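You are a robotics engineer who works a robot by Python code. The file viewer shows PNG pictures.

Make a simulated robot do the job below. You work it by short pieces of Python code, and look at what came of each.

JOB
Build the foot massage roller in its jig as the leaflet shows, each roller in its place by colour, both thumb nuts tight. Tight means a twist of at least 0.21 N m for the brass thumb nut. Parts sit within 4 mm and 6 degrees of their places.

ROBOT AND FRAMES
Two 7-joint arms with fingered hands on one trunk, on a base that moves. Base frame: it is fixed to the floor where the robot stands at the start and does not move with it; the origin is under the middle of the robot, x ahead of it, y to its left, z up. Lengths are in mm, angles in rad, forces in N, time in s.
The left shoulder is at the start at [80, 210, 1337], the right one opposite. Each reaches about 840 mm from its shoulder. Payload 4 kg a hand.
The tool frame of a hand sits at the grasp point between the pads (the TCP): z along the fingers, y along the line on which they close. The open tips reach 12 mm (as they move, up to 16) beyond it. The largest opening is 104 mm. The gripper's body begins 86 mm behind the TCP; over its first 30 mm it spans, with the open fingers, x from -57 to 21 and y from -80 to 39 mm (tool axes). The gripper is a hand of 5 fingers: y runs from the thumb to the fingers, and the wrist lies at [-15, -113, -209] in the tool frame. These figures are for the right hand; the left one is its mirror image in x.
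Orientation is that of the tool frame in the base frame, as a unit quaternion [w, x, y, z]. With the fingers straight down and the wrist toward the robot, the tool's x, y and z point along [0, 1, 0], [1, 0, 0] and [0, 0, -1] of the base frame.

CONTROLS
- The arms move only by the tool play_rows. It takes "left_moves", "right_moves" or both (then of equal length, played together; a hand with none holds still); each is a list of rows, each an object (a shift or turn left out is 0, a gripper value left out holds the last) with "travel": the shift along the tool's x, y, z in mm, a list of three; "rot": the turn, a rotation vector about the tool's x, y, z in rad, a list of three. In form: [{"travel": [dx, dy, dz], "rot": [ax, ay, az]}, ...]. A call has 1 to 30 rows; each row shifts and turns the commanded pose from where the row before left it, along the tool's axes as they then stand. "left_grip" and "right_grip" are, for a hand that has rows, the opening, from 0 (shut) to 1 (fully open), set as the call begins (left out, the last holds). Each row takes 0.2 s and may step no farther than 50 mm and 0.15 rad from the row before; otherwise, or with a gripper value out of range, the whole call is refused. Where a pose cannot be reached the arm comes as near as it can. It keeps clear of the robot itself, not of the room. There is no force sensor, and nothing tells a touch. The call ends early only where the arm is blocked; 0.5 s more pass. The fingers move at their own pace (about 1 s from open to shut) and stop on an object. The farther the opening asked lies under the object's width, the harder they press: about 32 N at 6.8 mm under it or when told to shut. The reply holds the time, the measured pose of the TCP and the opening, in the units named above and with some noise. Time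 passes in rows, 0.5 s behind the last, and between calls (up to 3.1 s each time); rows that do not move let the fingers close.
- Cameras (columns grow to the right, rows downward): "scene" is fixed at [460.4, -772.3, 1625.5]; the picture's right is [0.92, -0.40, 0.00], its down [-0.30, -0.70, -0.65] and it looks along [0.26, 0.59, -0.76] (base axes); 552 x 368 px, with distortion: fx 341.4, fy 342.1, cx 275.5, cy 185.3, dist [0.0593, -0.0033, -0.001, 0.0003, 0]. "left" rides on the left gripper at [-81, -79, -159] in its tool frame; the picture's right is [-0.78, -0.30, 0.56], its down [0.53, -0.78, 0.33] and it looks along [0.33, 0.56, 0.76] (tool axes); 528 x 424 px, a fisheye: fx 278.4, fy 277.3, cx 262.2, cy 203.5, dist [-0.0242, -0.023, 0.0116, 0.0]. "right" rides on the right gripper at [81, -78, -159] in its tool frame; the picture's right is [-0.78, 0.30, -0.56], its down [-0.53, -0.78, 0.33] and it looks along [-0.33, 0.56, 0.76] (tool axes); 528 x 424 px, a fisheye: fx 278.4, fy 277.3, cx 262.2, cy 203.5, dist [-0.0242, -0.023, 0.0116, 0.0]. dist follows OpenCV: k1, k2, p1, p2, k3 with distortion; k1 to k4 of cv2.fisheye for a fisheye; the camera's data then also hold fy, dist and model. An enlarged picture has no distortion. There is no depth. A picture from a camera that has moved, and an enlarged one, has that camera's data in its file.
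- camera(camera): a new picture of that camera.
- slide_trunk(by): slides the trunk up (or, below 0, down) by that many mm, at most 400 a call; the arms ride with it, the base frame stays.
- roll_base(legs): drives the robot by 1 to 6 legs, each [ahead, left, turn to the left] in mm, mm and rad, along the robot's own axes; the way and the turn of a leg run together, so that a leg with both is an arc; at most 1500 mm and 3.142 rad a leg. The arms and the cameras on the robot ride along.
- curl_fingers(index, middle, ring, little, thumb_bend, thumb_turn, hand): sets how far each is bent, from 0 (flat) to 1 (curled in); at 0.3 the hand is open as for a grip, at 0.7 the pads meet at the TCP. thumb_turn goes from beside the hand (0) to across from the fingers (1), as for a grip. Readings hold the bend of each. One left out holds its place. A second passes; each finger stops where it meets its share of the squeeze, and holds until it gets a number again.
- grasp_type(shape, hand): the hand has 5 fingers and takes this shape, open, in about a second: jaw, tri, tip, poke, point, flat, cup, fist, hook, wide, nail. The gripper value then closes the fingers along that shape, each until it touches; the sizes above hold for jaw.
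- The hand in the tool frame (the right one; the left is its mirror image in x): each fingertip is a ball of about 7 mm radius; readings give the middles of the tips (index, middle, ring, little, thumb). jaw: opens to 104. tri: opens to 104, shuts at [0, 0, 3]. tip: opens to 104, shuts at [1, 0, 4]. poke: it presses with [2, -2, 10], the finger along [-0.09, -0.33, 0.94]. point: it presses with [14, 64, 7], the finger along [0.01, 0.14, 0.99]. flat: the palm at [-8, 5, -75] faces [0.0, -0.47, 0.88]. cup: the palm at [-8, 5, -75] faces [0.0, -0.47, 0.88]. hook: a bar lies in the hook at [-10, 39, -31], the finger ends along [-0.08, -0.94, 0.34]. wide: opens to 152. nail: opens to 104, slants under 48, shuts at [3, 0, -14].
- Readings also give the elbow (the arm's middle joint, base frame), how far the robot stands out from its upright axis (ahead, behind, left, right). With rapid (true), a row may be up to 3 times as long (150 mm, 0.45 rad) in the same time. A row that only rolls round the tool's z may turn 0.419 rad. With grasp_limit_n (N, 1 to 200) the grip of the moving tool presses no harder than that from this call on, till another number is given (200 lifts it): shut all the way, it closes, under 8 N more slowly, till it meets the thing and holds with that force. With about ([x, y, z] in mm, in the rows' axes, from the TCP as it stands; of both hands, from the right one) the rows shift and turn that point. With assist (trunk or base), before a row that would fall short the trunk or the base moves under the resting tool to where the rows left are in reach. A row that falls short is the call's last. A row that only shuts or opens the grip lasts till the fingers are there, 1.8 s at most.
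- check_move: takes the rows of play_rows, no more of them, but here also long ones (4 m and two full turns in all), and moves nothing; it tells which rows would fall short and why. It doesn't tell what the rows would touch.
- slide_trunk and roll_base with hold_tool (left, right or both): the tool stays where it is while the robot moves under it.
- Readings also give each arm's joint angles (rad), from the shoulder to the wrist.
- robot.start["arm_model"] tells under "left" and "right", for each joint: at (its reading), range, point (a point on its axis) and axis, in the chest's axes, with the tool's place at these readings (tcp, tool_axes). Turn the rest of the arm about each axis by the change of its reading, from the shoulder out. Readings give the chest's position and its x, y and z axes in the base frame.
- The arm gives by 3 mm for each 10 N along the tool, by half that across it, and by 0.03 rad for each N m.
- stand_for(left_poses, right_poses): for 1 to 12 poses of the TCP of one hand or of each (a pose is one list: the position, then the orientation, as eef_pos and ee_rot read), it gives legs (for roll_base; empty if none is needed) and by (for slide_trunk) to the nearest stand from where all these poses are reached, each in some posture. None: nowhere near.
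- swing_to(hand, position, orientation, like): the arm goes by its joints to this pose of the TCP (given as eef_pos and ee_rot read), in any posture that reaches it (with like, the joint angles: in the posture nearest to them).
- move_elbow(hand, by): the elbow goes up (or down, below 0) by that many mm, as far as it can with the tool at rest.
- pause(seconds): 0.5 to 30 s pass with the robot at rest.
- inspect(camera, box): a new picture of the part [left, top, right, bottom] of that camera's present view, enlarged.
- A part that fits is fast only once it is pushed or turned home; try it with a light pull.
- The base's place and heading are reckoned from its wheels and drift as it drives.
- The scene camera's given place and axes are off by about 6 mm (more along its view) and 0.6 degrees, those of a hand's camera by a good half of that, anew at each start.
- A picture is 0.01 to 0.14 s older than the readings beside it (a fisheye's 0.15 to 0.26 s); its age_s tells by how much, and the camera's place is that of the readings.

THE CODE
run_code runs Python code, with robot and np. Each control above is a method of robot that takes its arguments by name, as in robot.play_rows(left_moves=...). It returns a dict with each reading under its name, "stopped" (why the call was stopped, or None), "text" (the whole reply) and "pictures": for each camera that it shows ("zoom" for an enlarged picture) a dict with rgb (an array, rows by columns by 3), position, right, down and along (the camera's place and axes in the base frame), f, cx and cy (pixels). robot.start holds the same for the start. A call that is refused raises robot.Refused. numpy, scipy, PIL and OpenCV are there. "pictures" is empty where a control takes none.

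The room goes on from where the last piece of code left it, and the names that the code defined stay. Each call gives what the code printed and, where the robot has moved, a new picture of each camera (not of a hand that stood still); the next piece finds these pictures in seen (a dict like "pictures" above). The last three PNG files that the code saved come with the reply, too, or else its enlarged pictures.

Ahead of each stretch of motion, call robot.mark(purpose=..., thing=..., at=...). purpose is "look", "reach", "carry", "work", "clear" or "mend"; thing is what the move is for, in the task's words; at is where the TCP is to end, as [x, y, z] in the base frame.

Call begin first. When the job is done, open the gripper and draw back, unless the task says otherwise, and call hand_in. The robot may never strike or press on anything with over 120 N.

Request:
begin()

```text
The code runs in /workdir/runs/start0.
t: 0.0
left_eef_pos: [489.2, 165.7, 1069.6]
left_ee_rot: [-0.001, 0.707, 0.707, 0.0]
left_grip_width: 103.6
left_shape: jaw
left_bend: [0.3, 0.3, 0.3, 0.3, 0.3, 0.97]
left_fingertips: [[-6.3, 58.0, 2.4], [11.0, 58.2, 5.1], [28.5, 60.3, -0.6], [43.0, 57.5, -19.3], [-0.1, -59.0, 1.9]]
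left_joint angles: [-0.072, 0.398, -0.028, 1.962, -0.051, -1.714, 0.077]
left_elbow: [177.4, 203.6, 1053.0]
right_eef_pos: [435.9, -222.1, 1125.2]
right_ee_rot: [0.0, 0.707, 0.707, 0.001]
right_grip_width: 103.5
right_shape: jaw
right_bend: [0.3, 0.3, 0.3, 0.3, 0.3, 0.97]
right_fingertips: [[5.8, 57.8, 3.0], [-10.9, 58.7, 4.4], [-28.3, 59.1, 0.2], [-44.0, 56.5, -19.0], [-0.1, -58.7, 1.5]]
right_joint angles: [0.094, 0.473, 0.014, 2.182, 0.066, -2.011, -0.059]
right_elbow: [198.5, -219.3, 1058.9]
trunk travel left (down, up): [-712.0, 128.0]
robot x, y, heading: [4.6, -2.1, -0.001]
stands out: [566.0, 270.0, 279.0, 283.0]
chest position: [3.0, -0.6, 1337.3]
chest axes: [[1.0, 0.0, -0.0022], [0.0, 1.0, 0.0001], [0.0022, -0.0001, 1.0]]
at 0 s; pictures: scene, right, left
```

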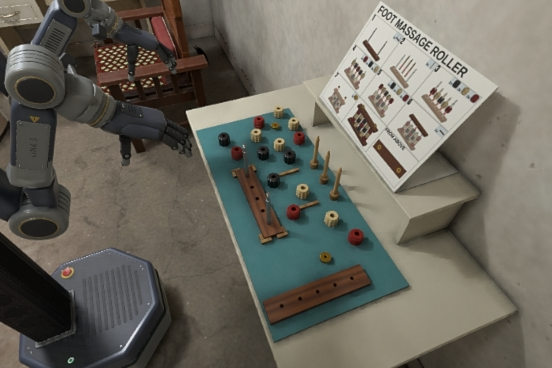

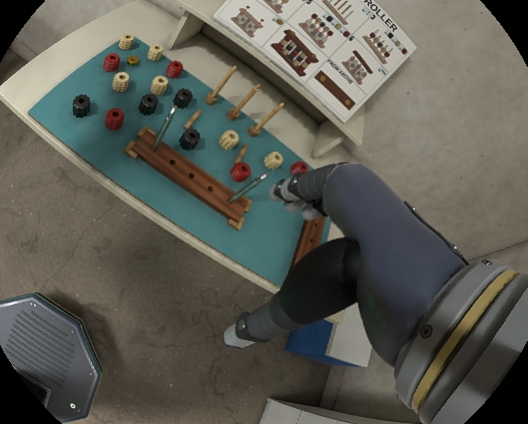

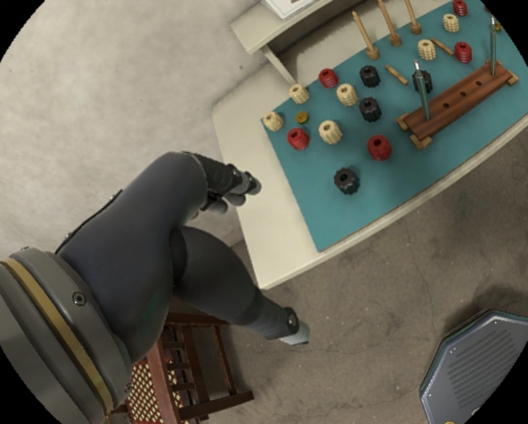

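```python
from PIL import Image
import json
def save(p,name):
    Image.fromarray(p['rgb']).save(name)
r=robot.inspect(camera='scene',box=[320,0,500,195])
print(r['text'])
z=r['pictures']['zoom']; print({k:v for k,v in z.items() if k!='rgb'}, z['rgb'].shape)
save(z,'leaf.png')
print(robot.start.keys())
print({k:{a:b for a,b in v.items() if a!='rgb'} for k,v in robot.start['pictures'].items()})
print(robot.start['arm_model'])
```

```text
1.95 times; it has an f, cx and cy of its own
{'position': array([ 460.4, -772.3, 1625.5]), 'right': array([ 0.9184, -0.3957,  0.    ]), 'down': array([-0.3019, -0.7006, -0.6466]), 'along': array([ 0.2558,  0.5938, -0.7629]), 'f': 665.1, 'cx': 24.1, 'cy': 353.3, 'age_s': 0.069} (372, 552, 3)
dict_keys(['stopped', 'text', 't', 'left_eef_pos', 'left_ee_rot', 'left_grip_width', 'left_shape', 'left_bend', 'left_fingertips', 'left_joint angles', 'left_elbow', 'right_eef_pos', 'right_ee_rot', 'right_grip_width', 'right_shape', 'right_bend', 'right_fingertips', 'right_joint angles', 'right_elbow', 'trunk travel left (down, up)', 'robot x, y, heading', 'stands out', 'chest position', 'chest axes', 'pictures', 'arm_model'])
{'scene': {'position': array([ 460.4, -772.3, 1625.5]), 'right': array([ 0.9184, -0.3957,  0.    ]), 'down': array([-0.3019, -0.7006, -0.6466]), 'along': array([ 0.2558,  0.5938, -0.7629]), 'f': 341.4, 'cx': 275.5, 'cy': 185.3, 'fy': 342.1, 'dist': array([ 0.0593, -0.0033, -0.001 ,  0.0003,  0.    ]), 'model': 'radial', 'age_s': 0.069}, 'right': {'position': array([ 357.7, -140.1, 1284. ]), 'right': array([ 0.2944, -0.7776,  0.5556]), 'down': array([-0.778 , -0.5326, -0.3331]), 'along': array([ 0.5549, -0.3342, -0.7618]), 'f': 278.4, 'cx': 262.2, 'cy': 203.5, 'fy': 277.3, 'dist': array([-0.0242, -0.023 ,  0.0116,  0.    ]), 'model':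 'fisheye', 'age_s': 0.201}, 'left': {'position': array([ 411.5,   86.5, 1227.6]), 'right': array([-0.294 , -0.777 , -0.5567]), 'down': array([-0.7777,  0.5331, -0.3331]), 'along': array([ 0.5555,  0.335 , -0.761 ]), 'f': 278.4, 'cx': 262.2, 'cy': 203.5, 'fy': 277.3, 'dist': array([-0.0242, -0.023 ,  0.0116,  0.    ]), 'model': 'fisheye', 'age_s': 0.226}}
{'left': {'at': [-0.07086, 0.39724, -0.02827, 1.9621, -0.05009, -1.71479, 0.07679], 'range': [[-1.8675, 1.8675], [-1.15192, 2.16421], [-2.56563, 2.56563], [0.03491, 2.56563], [-2.86234, 2.86234], [-2.00713, 2.00713], [-3.00197, 3.00197]], 'point': [[76.9, 210.2, 70.2], [77.0, 210.2, 0.2], [111.9, 207.7, -82.7], [175.1, 203.8, -283.9], [228.0, 197.7, -201.6], [370.7, 182.3, -56.6], [413.0, 182.2, -112.4]], 'axis': [[-0.0022, 0.0001, 1.0], [-0.0709, -0.9975, 0.0], [-0.388, 0.0276, 0.9213], [-0.0968, -0.9952, -0.011], [-0.6993, 0.0758, -0.7108], [-0.0612, -0.9971, -0.0462], [-0.6046, 0.0002, 0.7966]], 'slides': [False, False, False, False, False, False, False], 'tcp': [484.9, 167.2, -265.4], 'tool_axes': [[0.0, 1.0, -0.0002], [1.0, 0.0, 0.0034], [0.0034, -0.0002, -1.0]]}, 'right': {'at': [0.09442, 0.47333, 0.01396, 2.18253, 0.06545, -2.01044, -0.05899], 'range': [[-1.8675, 1.8675], [-1.15192, 2.16421], [-2.56563, 2.56563], [0.03491, 2.56563], [-2.86234, 2.86234], [-2.00713, 2.00713], [-3.00197, 3.00197]], 'point': [[76.9, -209.8, 70.3], [77.0, -209.8, 0.3], [118.0, -213.7, -79.7], [196.1, -220.8, -275.6], [222.8, -224.3, -181.3], [317.0, -235.5, -0.6], [359.3, -235.6, -56.4]], 'axis': [[0.0022, -0.0001, -1.0], [-0.0943, -0.9955, -0.0001], [0.4559, -0.0431, -0.889], [-0.1067, -0.9943, -0.0065], [0.4616, -0.0553, 0.8854], [-0.0488, -0.9981, -0.0369], [0.6051, -0.0002, -0.7962]], 'slides': [False, False, False, False, False,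 False, False], 'tcp': [431.3, -220.5, -209.4], 'tool_axes': [[0.0019, 1.0, 0.0012], [1.0, -0.0019, 0.0041], [0.0041, 0.0012, -1.0]]}}
at 0 s; pictures: leaf.png
```

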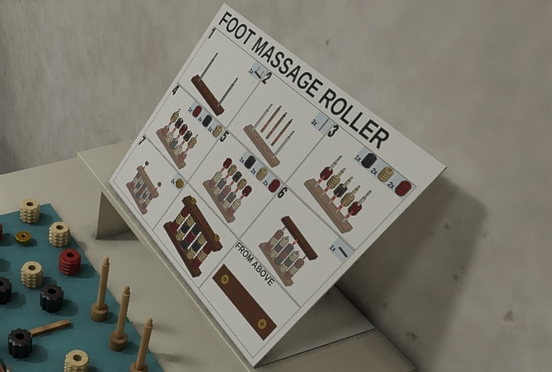

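```python
Z={}
def zoom(cam,box,name=None,scale=1):
    r=robot.inspect(camera=cam,box=box)
    z=r['pictures']['zoom']
    if name:
        Z[name]=z
        im=Image.fromarray(z['rgb'])
        if scale!=1: im=im.resize((int(im.width*scale),int(im.height*scale)),Image.LANCZOS)
        im.save(name+'.png')
    return z
zoom('scene',[345,10,437,72],'l1',2)
zoom('scene',[330,50,422,112],'l2',2)
zoom('scene',[390,65,482,127],'l3',2)
```

```text
at 0 s; pictures: l1.png, l2.png, l3.png
```

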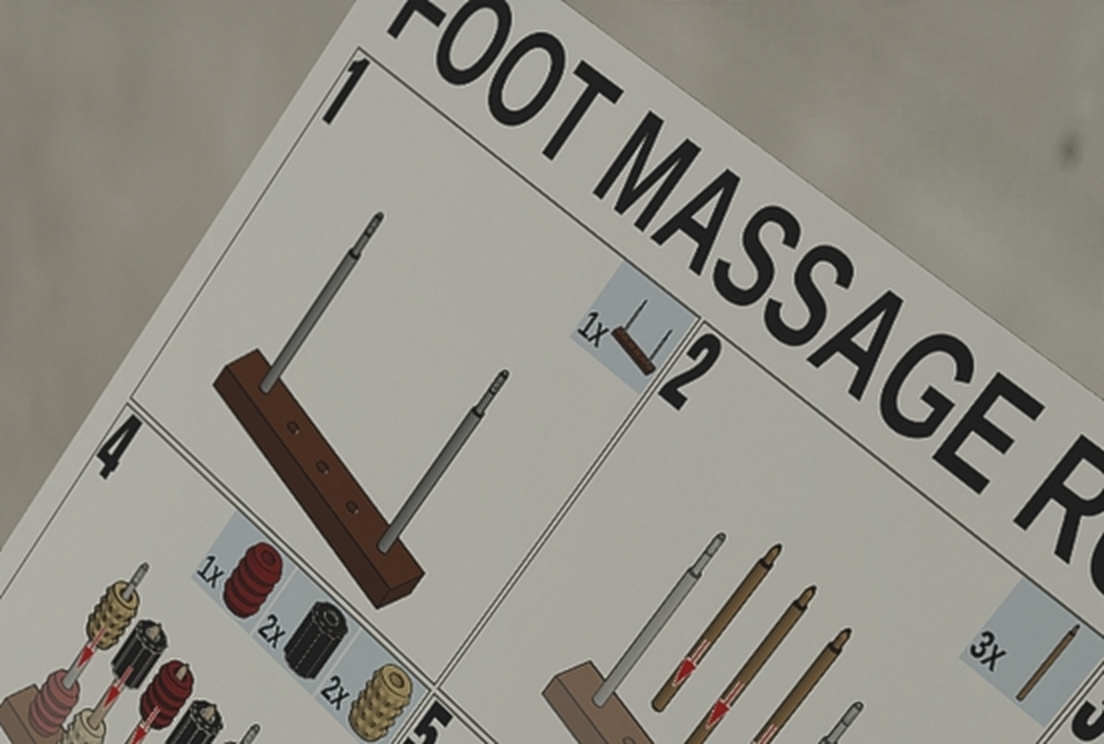

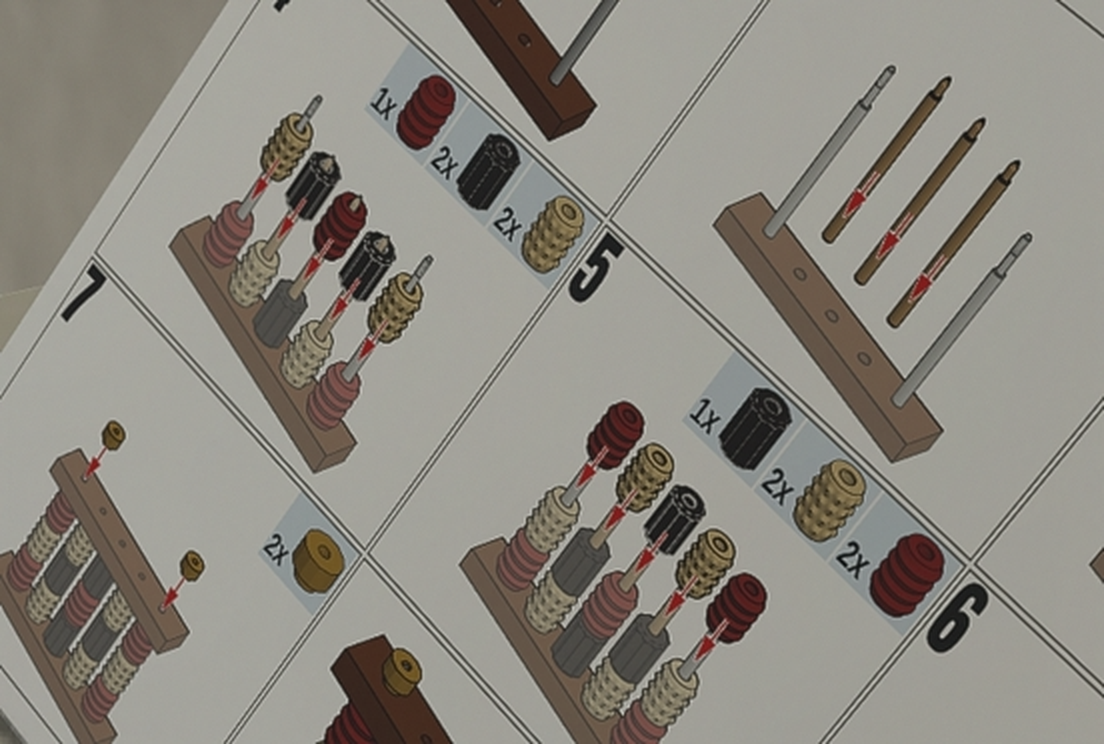

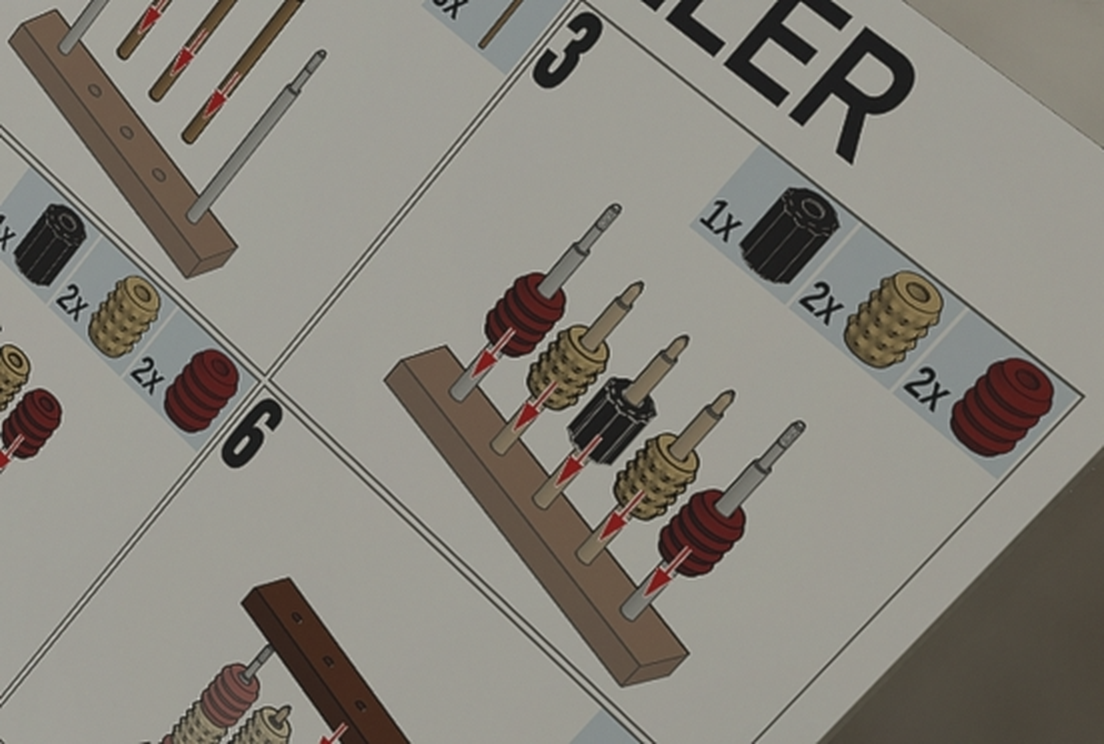

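```python
zoom('scene',[335,100,440,185],'l4',2)
zoom('scene',[205,100,320,185],'p1',2)
zoom('scene',[225,160,365,255],'p2',2)
```

```text
at 0 s; pictures: l4.png, p1.png, p2.png
```

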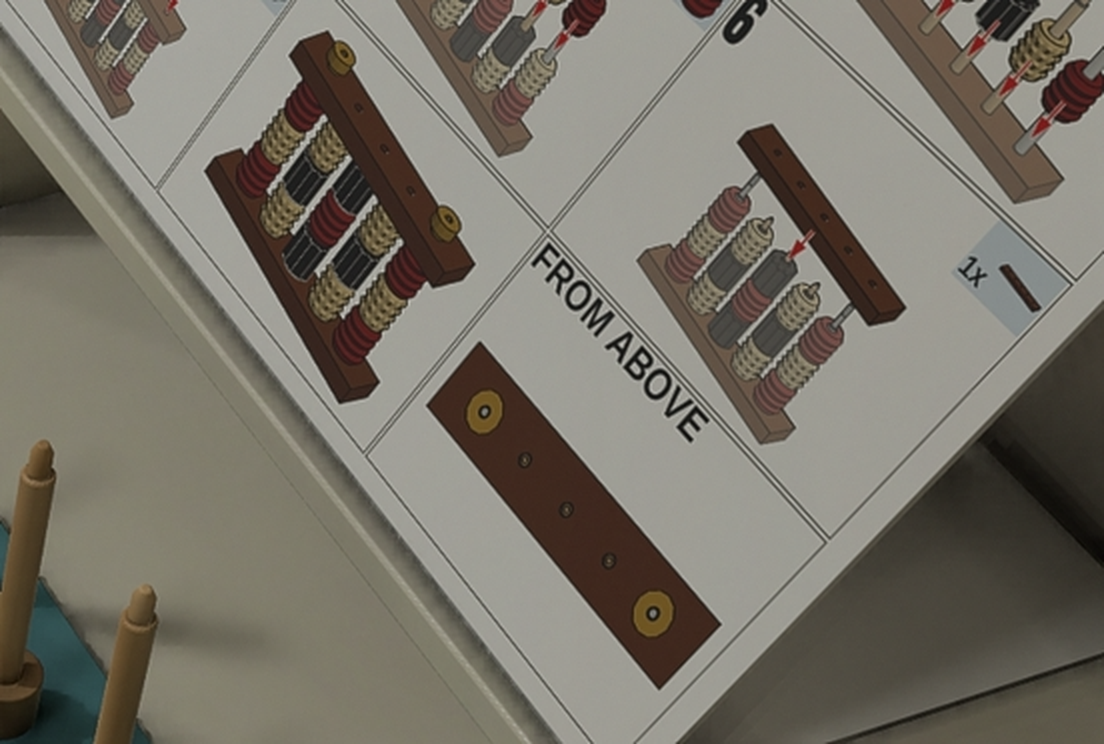

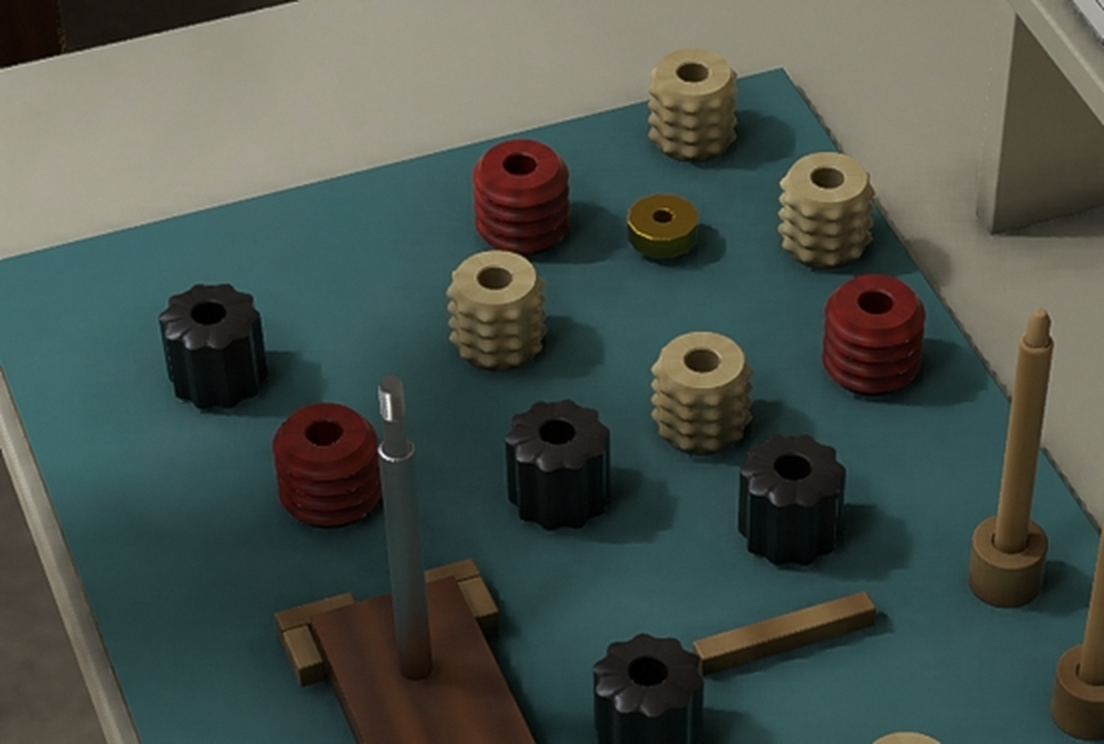

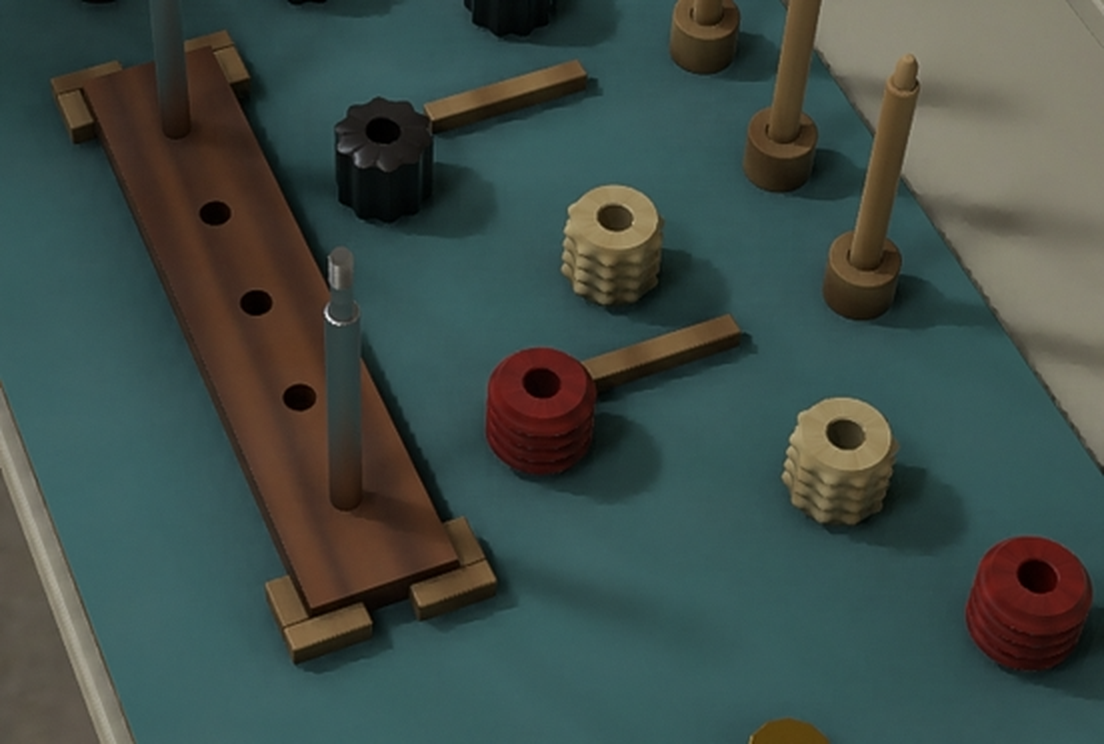

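```python
zoom('scene',[255,240,385,330],'p3',2)
zoom('right',[60,20,220,160],'r1',2)
zoom('right',[170,80,330,240],'r2',2)
```

```text
at 0 s; pictures: p3.png, r1.png, r2.png
```

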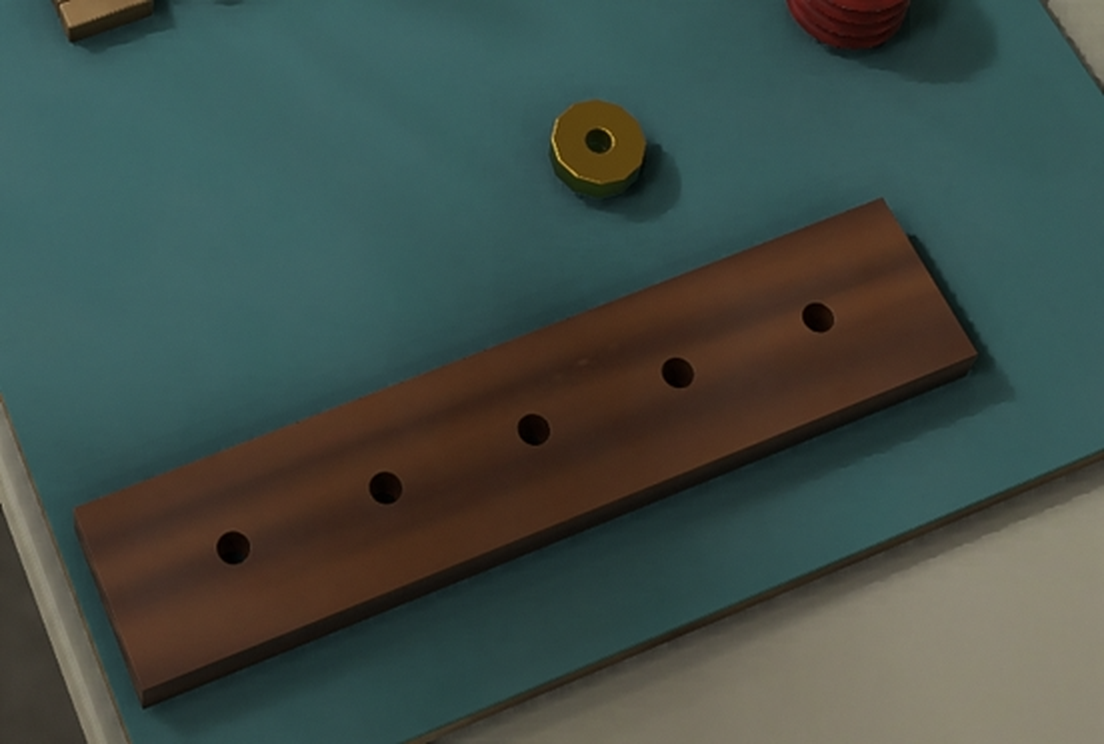

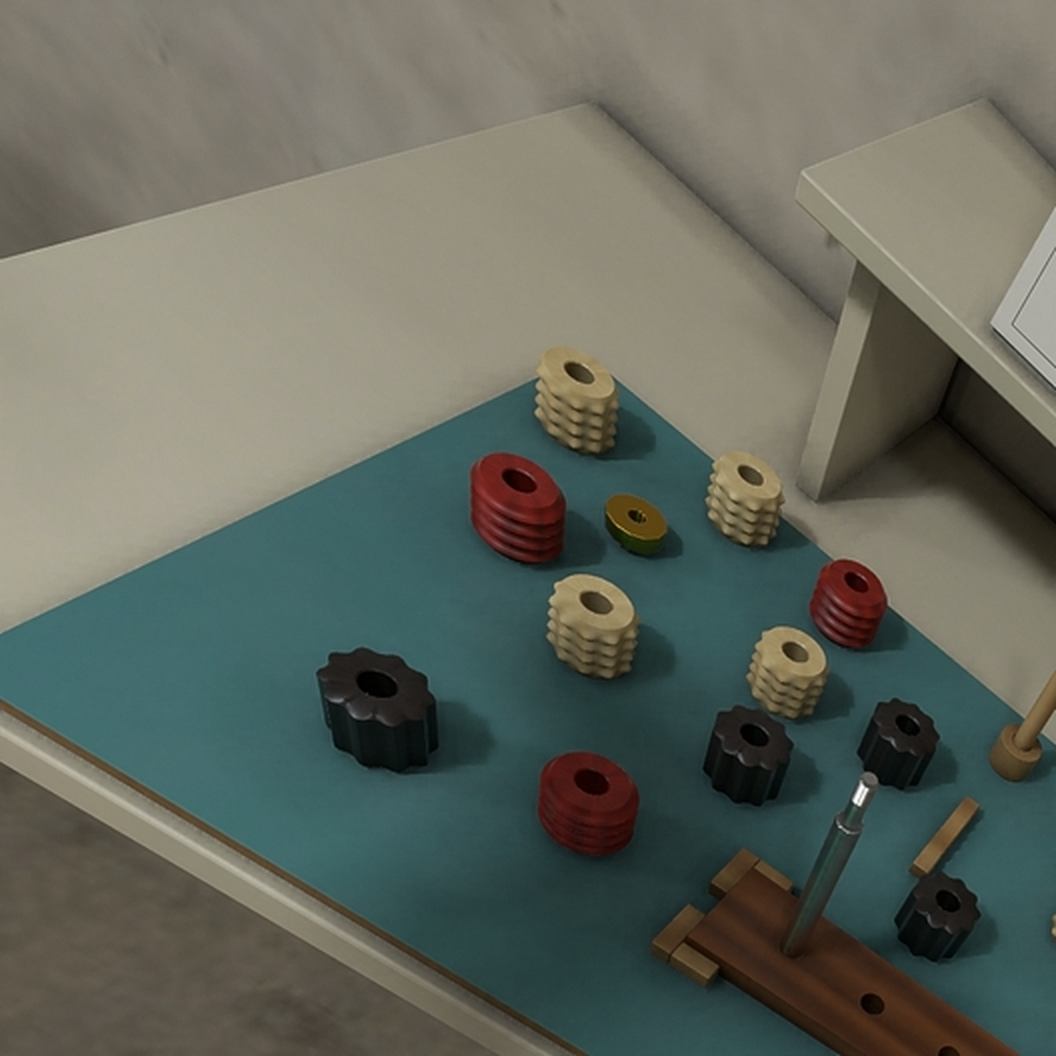

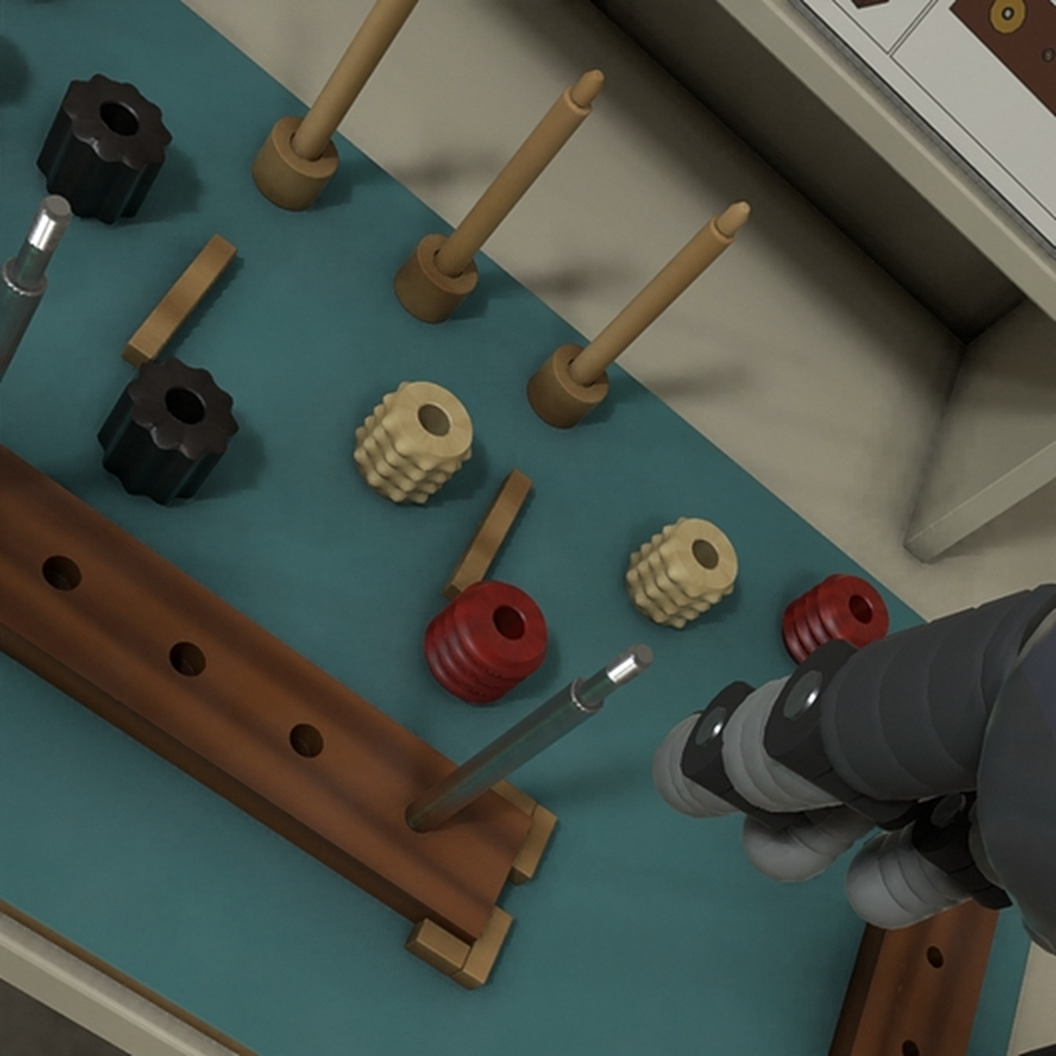

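```python
zoom('left',[250,55,410,205],'f1',2)
zoom('left',[340,0,528,160],'f2',2)
zoom('scene',[290,125,370,205],'p4',2)
for k in ['f1','f2','r1','r2','p4']: print(k,{a:b for a,b in Z[k].items() if a!='rgb'},Z[k]['rgb'].shape)
```

```text
f1 {'position': array([ 411.5,   86.5, 1227.6]), 'right': array([-0.294 , -0.777 , -0.5567]), 'down': array([-0.7777,  0.5331, -0.3331]), 'along': array([ 0.5555,  0.335 , -0.761 ]), 'f': 722.0, 'cx': 35.4, 'cy': 509.8, 'age_s': 0.226} (528, 528, 3)
f2 {'position': array([ 411.5,   86.5, 1227.6]), 'right': array([-0.294 , -0.777 , -0.5567]), 'down': array([-0.7777,  0.5331, -0.3331]), 'along': array([ 0.5555,  0.335 , -0.761 ]), 'f': 266.4, 'cx': -43.5, 'cy': 571.1, 'age_s': 0.226} (528, 528, 3)
r1 {'position': array([ 357.7, -140.1, 1284. ]), 'right': array([ 0.2944, -0.7776,  0.5556]), 'down': array([-0.778 , -0.5326, -0.3331]), 'along': array([ 0.5549, -0.3342, -0.7618]), 'f': 502.8, 'cx': 605.3, 'cy': 579.8, 'age_s': 0.201} (528, 528, 3)
r2 {'position': array([ 357.7, -140.1, 1284. ]), 'right': array([ 0.2944, -0.7776,  0.5556]), 'down': array([-0.778 , -0.5326, -0.3331]), 'along': array([ 0.5549, -0.3342, -0.7618]), 'f': 820.1, 'cx': 306.8, 'cy': 413.5, 'age_s': 0.201} (528, 528, 3)
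p4 {'position': array([ 460.4, -772.3, 1625.5]), 'right': array([ 0.9184, -0.3957,  0.    ]), 'down': array([-0.3019, -0.7006, -0.6466]), 'along': array([ 0.2558,  0.5938, -0.7629]), 'f': 1594.4, 'cx': 22.4, 'cy': 280.2, 'age_s': 0.069} (372, 552, 3)
at 0 s; pictures: f1.png, f2.png, p4.png
```

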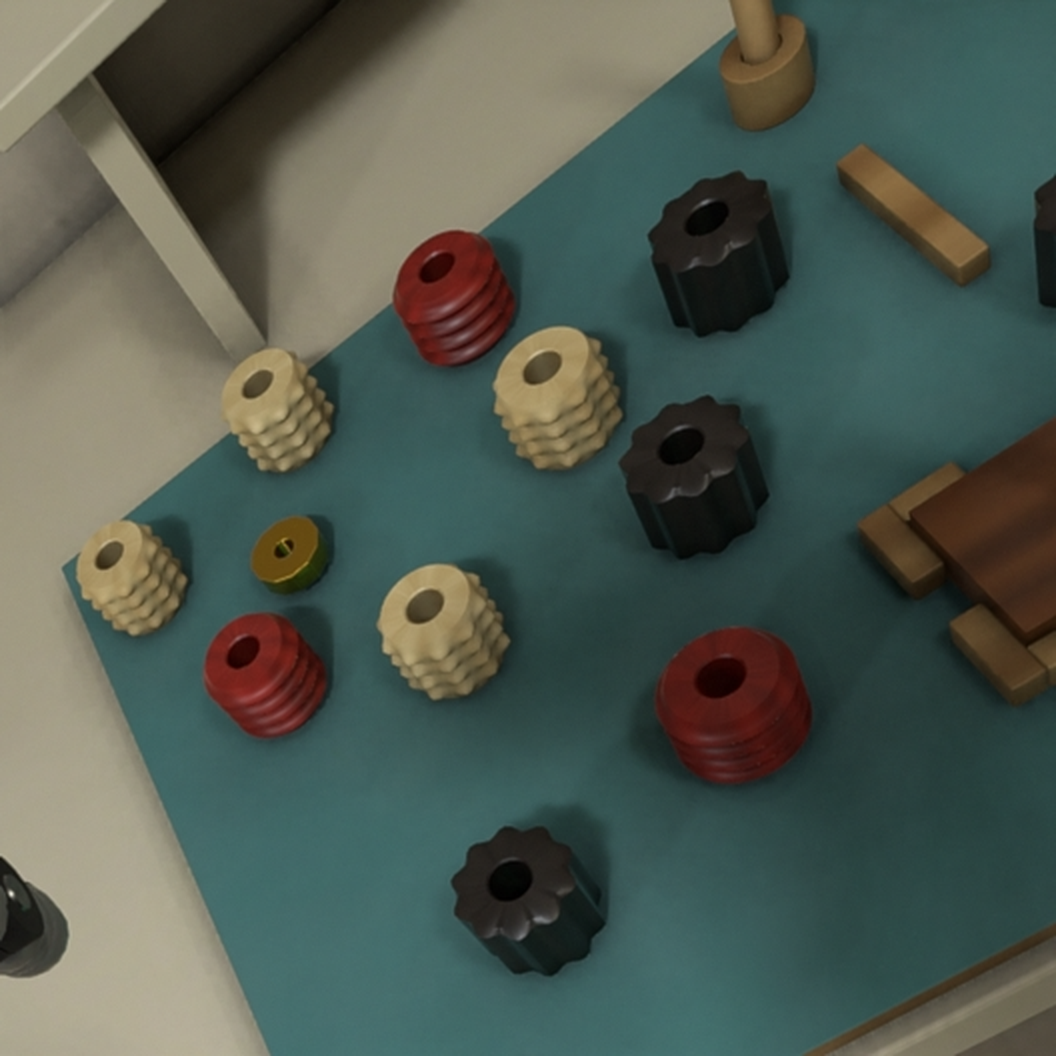

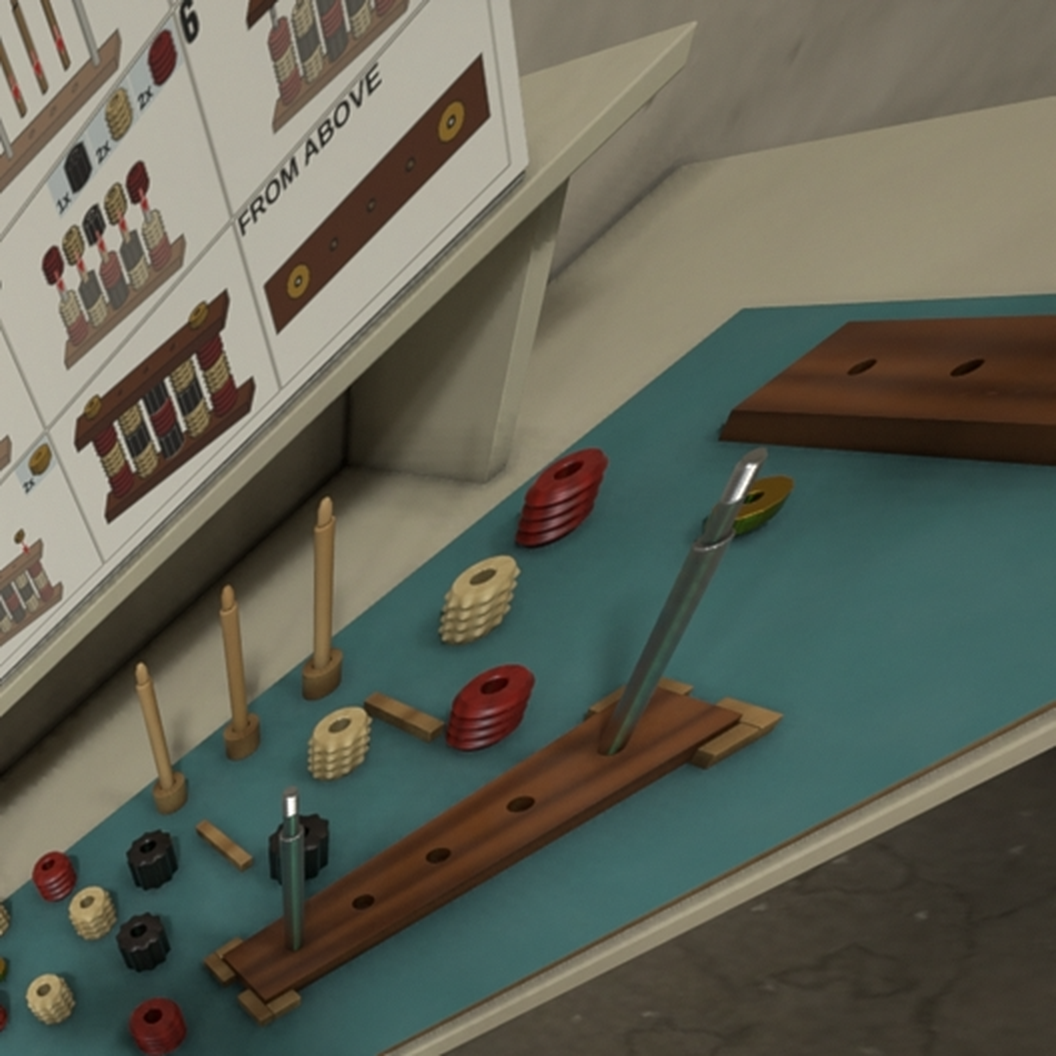

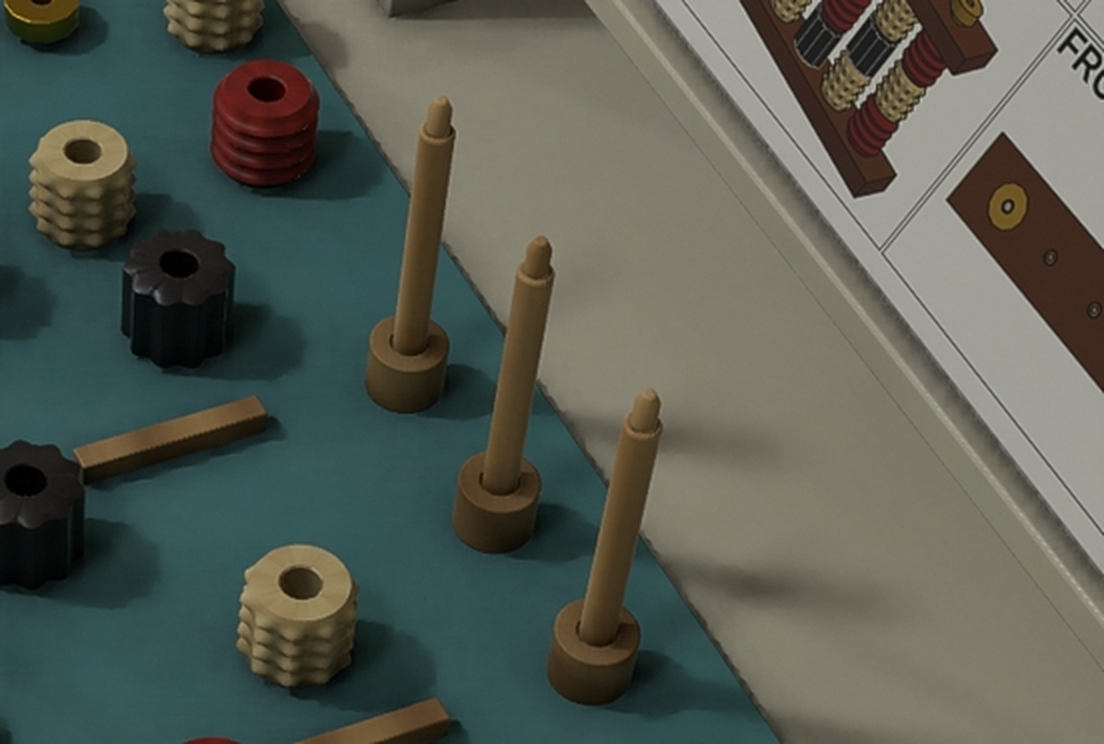

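```python
from scipy.spatial.transform import Rotation as Rot
from scipy.optimize import least_squares
import cv2
np.set_printoptions(precision=2,suppress=True,linewidth=150)
obs0={
'C1':{'p1':(692,72),'r1':(578,373),'f1':(109,555)},
'R1':{'p1':(519,164),'r1':(518,480),'f1':(242,651)},
'N1':{'p1':(662,216),'r1':(637,516),'f1':(284,546)},
'C2':{'p1':(826,177),'r1':(750,475),'f1':(257,383)},
'C3':{'p1':(494,278),'r1':(596,602),'f1':(424,605)},
'R2':{'p1':(875,301),'r1':(856,582),'f1':(436,266),'p4':(266,89)},
'K1':{'p1':(208,313),'r1':(376,683),'f1':(509,880)},
'C4':{'p1':(701,360),'r1':(795,652),'f1':(542,367),'p4':(82,151)},
'R3':{'p1':(323,432),'r1':(591,782),'f1':(720,677)},
'K2':{'p1':(557,431),'r1':(753,735),'f1':(681,445)},
'K3':{'p1':(792,467),'r1':(908,725),'f1':(707,216),'r2':(119,118)},
'K4':{'p1':(647,670),'r1':(947,901),'r2':(185,405),'p2':(383,130)},
'SL':{'p1':(390,384),'r1':(869,779),'r2':(56,208),'f2':(291,793)},
'C5':{'p2':(614,217),'r2':(433,419),'f2':(341,725),'p4':(300,583)},
'R4':{'p2':(541,382),'r2':(508,622),'f2':(494,685)},
'C6':{'p2':(845,433),'r2':(705,553),'f2':(483,577)},
'R5':{'p2':(1037,576),'r2':(861,606),'f2':(568,470)},
'H1':{'p2':(215,212),'r2':(61,573),'f2':(363,901),'r1':(872,1003)},
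'H2':{'p2':(256,302),'r2':(187,659),'f2':(438,855)},
'H3':{'p2':(299,397),'r2':(306,740),'f2':(520,803)},
'SR':{'p2':(340,256),'r2':(641,656),'f2':(757,455)},
'A1':{'p4':(441,100),'f2':(141,666),'p1':(1039,312)},
'A2':{'p4':(541,240),'r2':(595,74),'f2':(227,589)},
'A3':{'p4':(649,392),'r2':(743,206),'f2':(326,501)},
'T1':{'p3':(817,317),'f2':(862,367)},
'T2':{'p3':(677,372),'f2':(967,367),'r2':(935,957)},
'N2':{'p3':(598,140),'f2':(752,497)},
}
def camR(z): 
    M=np.array([z['right'],z['down'],z['along']]).T
    u,s,vt=np.linalg.svd(M); return u@vt
def ray(z,u,v,scale=1):
    u=(u+.5)/scale-.5; v=(v+.5)/scale-.5
    d=np.array([(u-z['cx'])/z['f'],(v-z['cy'])/z['f'],1.]); d=camR(z)@d
    return np.array(z['position']),d/np.linalg.norm(d)
def tri(rays):
    A=np.zeros((3,3));b=np.zeros(3)
    for o,d in rays:
        M=np.eye(3)-np.outer(d,d);A+=M;b+=M@o
    p=np.linalg.solve(A,b)
    return p,[round(float(np.linalg.norm(np.cross(p-o,d))),1) for o,d in rays]
for k,o in obs0.items():
    p,e=tri([ray(Z[n],*uv,2) for n,uv in o.items()]); print(k,p,e)
```

```text
C1 [876.73 168.1  839.33] [7.4, 7.8, 1.9]
R1 [787.84 140.13 840.37] [6.8, 8.0, 2.3]
N1 [837.91 109.53 820.65] [6.4, 7.7, 2.3]
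C2 [899.5   84.49 839.64] [6.5, 7.4, 2.0]
C3 [753.75  79.9  840.22] [6.1, 7.9, 2.7]
R2 [885.15  10.29 841.15] [4.4, 8.5, 2.4, 4.0]
K1 [644.72 103.81 841.13] [5.9, 8.4, 3.3]
C4 [809.43   6.21 841.32] [4.3, 8.8, 2.7, 4.1]
R3 [664.03  24.67 840.35] [5.6, 8.1, 3.4]
K2 [744.38  -8.46 839.65] [5.6, 7.4, 2.7]
K3 [817.07 -61.43 838.74] [6.7, 5.1, 4.2, 5.1]
K4 [ 725.41 -134.45  845.41] [4.9, 4.9, 4.8, 4.8]
SL [660.52 -82.73 954.78] [7.5, 5.0, 5.4, 4.4]
C5 [ 792.53 -204.93  840.54] [2.9, 6.4, 2.1, 2.9]
R4 [ 734.39 -263.98  839.46] [3.1, 5.4, 2.8]
C6 [ 824.14 -326.91  839.19] [3.1, 4.8, 2.1]
R5 [ 855.72 -404.4   839.58] [2.0, 3.7, 1.9]
H1 [ 658.49 -130.28  820.68] [5.6, 5.1, 5.1, 4.6]
H2 [ 657.8  -175.65  820.66] [3.6, 6.3, 3.4]
H3 [ 656.62 -222.69  820.78] [2.9, 5.7, 3.4]
SR [ 655.04 -269.87  956.5 ] [3.6, 5.3, 2.3]
A1 [ 883.44 -110.01  937.51] [1.7, 3.3, 1.7]
A2 [ 880.67 -181.81  935.04] [5.0, 6.0, 1.7]
A3 [ 878.4  -250.89  935.58] [4.6, 5.6, 1.7]
T1 [ 785.48 -499.67  820.4 ] [0.2, 0.2]
T2 [ 737.02 -499.39  820.26] [1.4, 2.0, 3.3]
N2 [ 753.95 -421.02  819.43] [0.1, 0.1]
at 0 s; pictures: none, as the robot has not moved
```

```python
OBS=[]  # (name, cam, zdict, u, v, sigma_px)
def camof(n): return {'p':'scene','l':'scene','r':'right','f':'left'}[n[0]]
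def meta(z): return {k:v for k,v in z.items() if k!='rgb'}
for k,o in obs0.items():
    for n,(U,V) in o.items():
        OBS.append((k,camof(n),meta(Z[n]),(U+.5)/2-.5,(V+.5)/2-.5,1.2 if k[0] in 'AS' else 0.6))
DC={'scene':np.zeros(6),'right':np.zeros(6),'left':np.zeros(6)}
def campose(z,cam,d=None):
    d=DC[cam] if d is None else d
    R=camR(z); return np.array(z['position'])+R@d[:3], R@Rot.from_rotvec(d[3:]).as_matrix()
def proj(z,cam,P,d=None):
    o,R=campose(z,cam,d); q=(np.asarray(P,float)-o)@R
    if 'model' in z:
        x=q[...,0]/q[...,2];y=q[...,1]/q[...,2];k=z['dist']
        if z['model']=='fisheye':
            r=np.hypot(x,y);th=np.arctan2(np.hypot(q[...,0],q[...,1]),q[...,2]);td=th*(1+k[0]*th**2+k[1]*th**4+k[2]*th**6+k[3]*th**8)
            rr=np.hypot(q[...,0],q[...,1]);x=q[...,0]/rr*td;y=q[...,1]/rr*td
        else:
            r2=x*x+y*y;c=1+k[0]*r2+k[1]*r2**2+k[4]*r2**3
            x,y=x*c+2*k[2]*x*y+k[3]*(r2+2*x*x),y*c+k[2]*(r2+2*y*y)+2*k[3]*x*y
        return np.stack([x*z['f']+z['cx'],y*z['fy']+z['cy']],-1)
    return np.stack([q[...,0]/q[...,2]*z['f']+z['cx'],q[...,1]/q[...,2]*z['f']+z['cy']],-1)
def cray(z,cam,u,v,scale=1):
    u=(u+.5)/scale-.5; v=(v+.5)/scale-.5
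    o,R=campose(z,cam); d=R@np.array([(u-z['cx'])/z['f'],(v-z['cy'])/z['f'],1.])
    return o,d/np.linalg.norm(d)
def onz(z,cam,u,v,h,scale=1):
    o,d=cray(z,cam,u,v,scale); return o+d*(h-o[2])/d[2]
ROLL=['C1','C2','C3','C4','C5','C6','R1','R2','R3','R4','R5','K1','K2','K3','K4']
P={}
def bundle(verbose=True):
    names=sorted(set(o[0] for o in OBS))
    x0=[]
    for n in names:
        x0+=list(P[n] if n in P else tri([cray(o[2],o[1],o[3],o[4]) for o in OBS if o[0]==n])[0])
    cams=['scene','right','left']
    x0=np.r_[np.concatenate([DC[c] for c in cams]),x0]
    groups=[ROLL,['H1','H2','H3'],['T1','T2'],['N1','N2'],['A1','A2','A3'],['SL','SR']]
    def res(x):
        D={c:x[6*i:6*i+6] for i,c in enumerate(cams)}
        Q={n:x[18+3*i:21+3*i] for i,n in enumerate(names)}
        r=[]
        for n,c,z,u,v,s in OBS: r+=list((proj(z,c,Q[n],D[c])-[u,v])/s)
        r+=list(D['scene']/[4,4,8,.007,.007,.007])
        for c in cams[1:]: r+=list(D[c]/[2.2,2.2,3.5,.004,.004,.004])
        for g in groups:
            zs=np.array([Q[n][2] for n in g]); r+=list((zs-zs.mean())/0.3)
        return np.array(r)
    s=least_squares(res,x0,x_scale='jac',loss='soft_l1',f_scale=2)
    x=s.x
    for i,c in enumerate(cams): DC[c]=x[6*i:6*i+6]
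    for i,n in enumerate(names): P[n]=x[18+3*i:21+3*i]
    cov=np.linalg.inv(s.jac.T@s.jac); sd=np.sqrt(np.diag(cov))
    if verbose:
        print('cost',s.cost,len(s.fun))
        for i,c in enumerate(cams): print(c,DC[c][:3],DC[c][3:]*1000,sd[6*i:6*i+3],sd[6*i+3:6*i+6]*1000)
        for i,n in enumerate(names): print(n,P[n],sd[18+3*i:21+3*i])
        for i,o in enumerate(OBS):
            e=s.fun[2*i:2*i+2]
            if np.hypot(*e)>2.2: print('big',o[0],o[1],e)
bundle()
```

```text
cost 15.770075406208617 217
scene [ 1.09  4.23 -0.84] [-5.97  2.7  -3.5 ] [3.22 3.25 5.83] [2.02 2.77 2.57]
right [-0.93 -3.66 -4.77] [-3.73 -4.06  1.35] [1.76 2.09 2.46] [2.53 2.38 2.24]
left [ 2.52  0.15 -1.11] [-5.63 -3.1   2.94] [2.26 1.84 2.52] [2.79 2.07 2.33]
A1 [ 887.34 -113.37  927.66] [4.42 2.48 3.59]
A2 [ 885.69 -182.86  927.61] [4.37 2.49 3.59]
A3 [ 883.81 -252.73  927.68] [4.34 2.69 3.59]
C1 [882.81 172.44 828.94] [4.7  3.24 4.19]
C2 [905.94  87.54 829.06] [4.78 2.84 4.19]
C3 [758.72  83.15 828.98] [3.75 2.63 4.18]
C4 [814.88   7.47 828.93] [4.05 2.42 4.18]
C5 [ 797.64 -207.05  828.99] [3.84 2.4  4.17]
C6 [ 829.43 -330.15  829.01] [4.05 2.93 4.18]
H1 [ 662.51 -129.21  809.25] [3.05 2.09 4.24]
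H2 [ 661.13 -177.07  809.2 ] [3.03 2.16 4.24]
H3 [ 659.85 -224.87  809.23] [3.02 2.29 4.24]
K1 [648.41 107.98 828.92] [3.09 2.65 4.19]
K2 [748.96  -7.01 828.95] [3.61 2.29 4.17]
K3 [822.95 -59.18 829.03] [4.07 2.29 4.17]
K4 [ 733.34 -131.4   829.06] [3.44 2.17 4.17]
N1 [844.22 113.44 808.88] [4.42 2.91 4.37]
N2 [ 756.8  -427.58  808.74] [3.63 3.36 4.36]
R1 [793.43 144.54 829.02] [4.04 2.98 4.19]
R2 [891.37  11.55 829.03] [4.6  2.55 4.18]
R3 [667.72  26.98 828.91] [3.13 2.29 4.17]
R4 [ 738.54 -266.61  828.97] [3.45 2.53 4.16]
R5 [ 861.27 -408.72  829.12] [4.3  3.38 4.2 ]
SL [663.63 -81.28 948.47] [2.97 2.03 3.38]
SR [ 658.01 -272.94  948.57] [2.9  2.44 3.38]
T1 [ 788.81 -506.71  809.59] [3.88 3.88 4.4 ]
T2 [ 741.04 -505.37  809.6 ] [3.58 3.82 4.39]
at 0 s; pictures: none, as the robot has not moved
```

```python
print('matcorner',tri([cray(Z['p1'],'scene',783,68,2),cray(Z['f1'],'left',62,567,2)]))
# top rail corners (top face)
for uv in [(883,198),(977,354),(143,692),(75,509)]: print('rail',onz(Z['p3'],'scene',*uv,809.5,2))
for uv in [(817,317),(677,372),(533,429),(385,487),(233,547)]: print('hole',onz(Z['p3'],'scene',*uv,809.5,2))
for uv in [(79,78),(210,46),(459,564),(309,612)]: print('base rail',onz(Z['p2'],'scene',*uv,809.3,2))
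def around(cam,P3,half,name,scale=2):
    z=LAST[cam]; uv=proj(z,cam,P3)
    H,W=z['rgb'].shape[:2]
    hw=half; hh=half*(372/552 if cam=='scene' else 1)
    b=[max(0,uv[0]-hw),max(0,uv[1]-hh),min(W,uv[0]+hw),min(H,uv[1]+hh)]
    return zoom(cam,[int(round(x)) for x in b],name,scale)
LAST=dict(robot.start['pictures'])
around('right',P['SR']-[0,0,60],42,'r3')
around('right',P['A3']-[0,0,65],42,'r4')
around('left',P['N1'],42,'f3')
```

```text
matcorner (array([940.6 , 202.6 , 792.39]), [0.3, 0.3])
rail [ 828.57 -480.71  809.5 ]
rail [ 826.87 -535.81  809.5 ]
rail [ 558.14 -528.67  809.5 ]
rail [ 560.05 -473.22  809.5 ]
hole [ 788.84 -506.69  809.5 ]
hole [ 741.09 -505.32  809.5 ]
hole [ 693.22 -504.06  809.5 ]
hole [ 645.42 -502.65  809.5 ]
hole [ 597.6  -501.35  809.5 ]
base rail [636.54 -40.35 809.3 ]
base rail [692.34 -44.52 809.3 ]
base rail [ 684.76 -314.78  809.3 ]
base rail [ 628.43 -312.15  809.3 ]
at 0 s; pictures: r3.png, r4.png, f3.png
```

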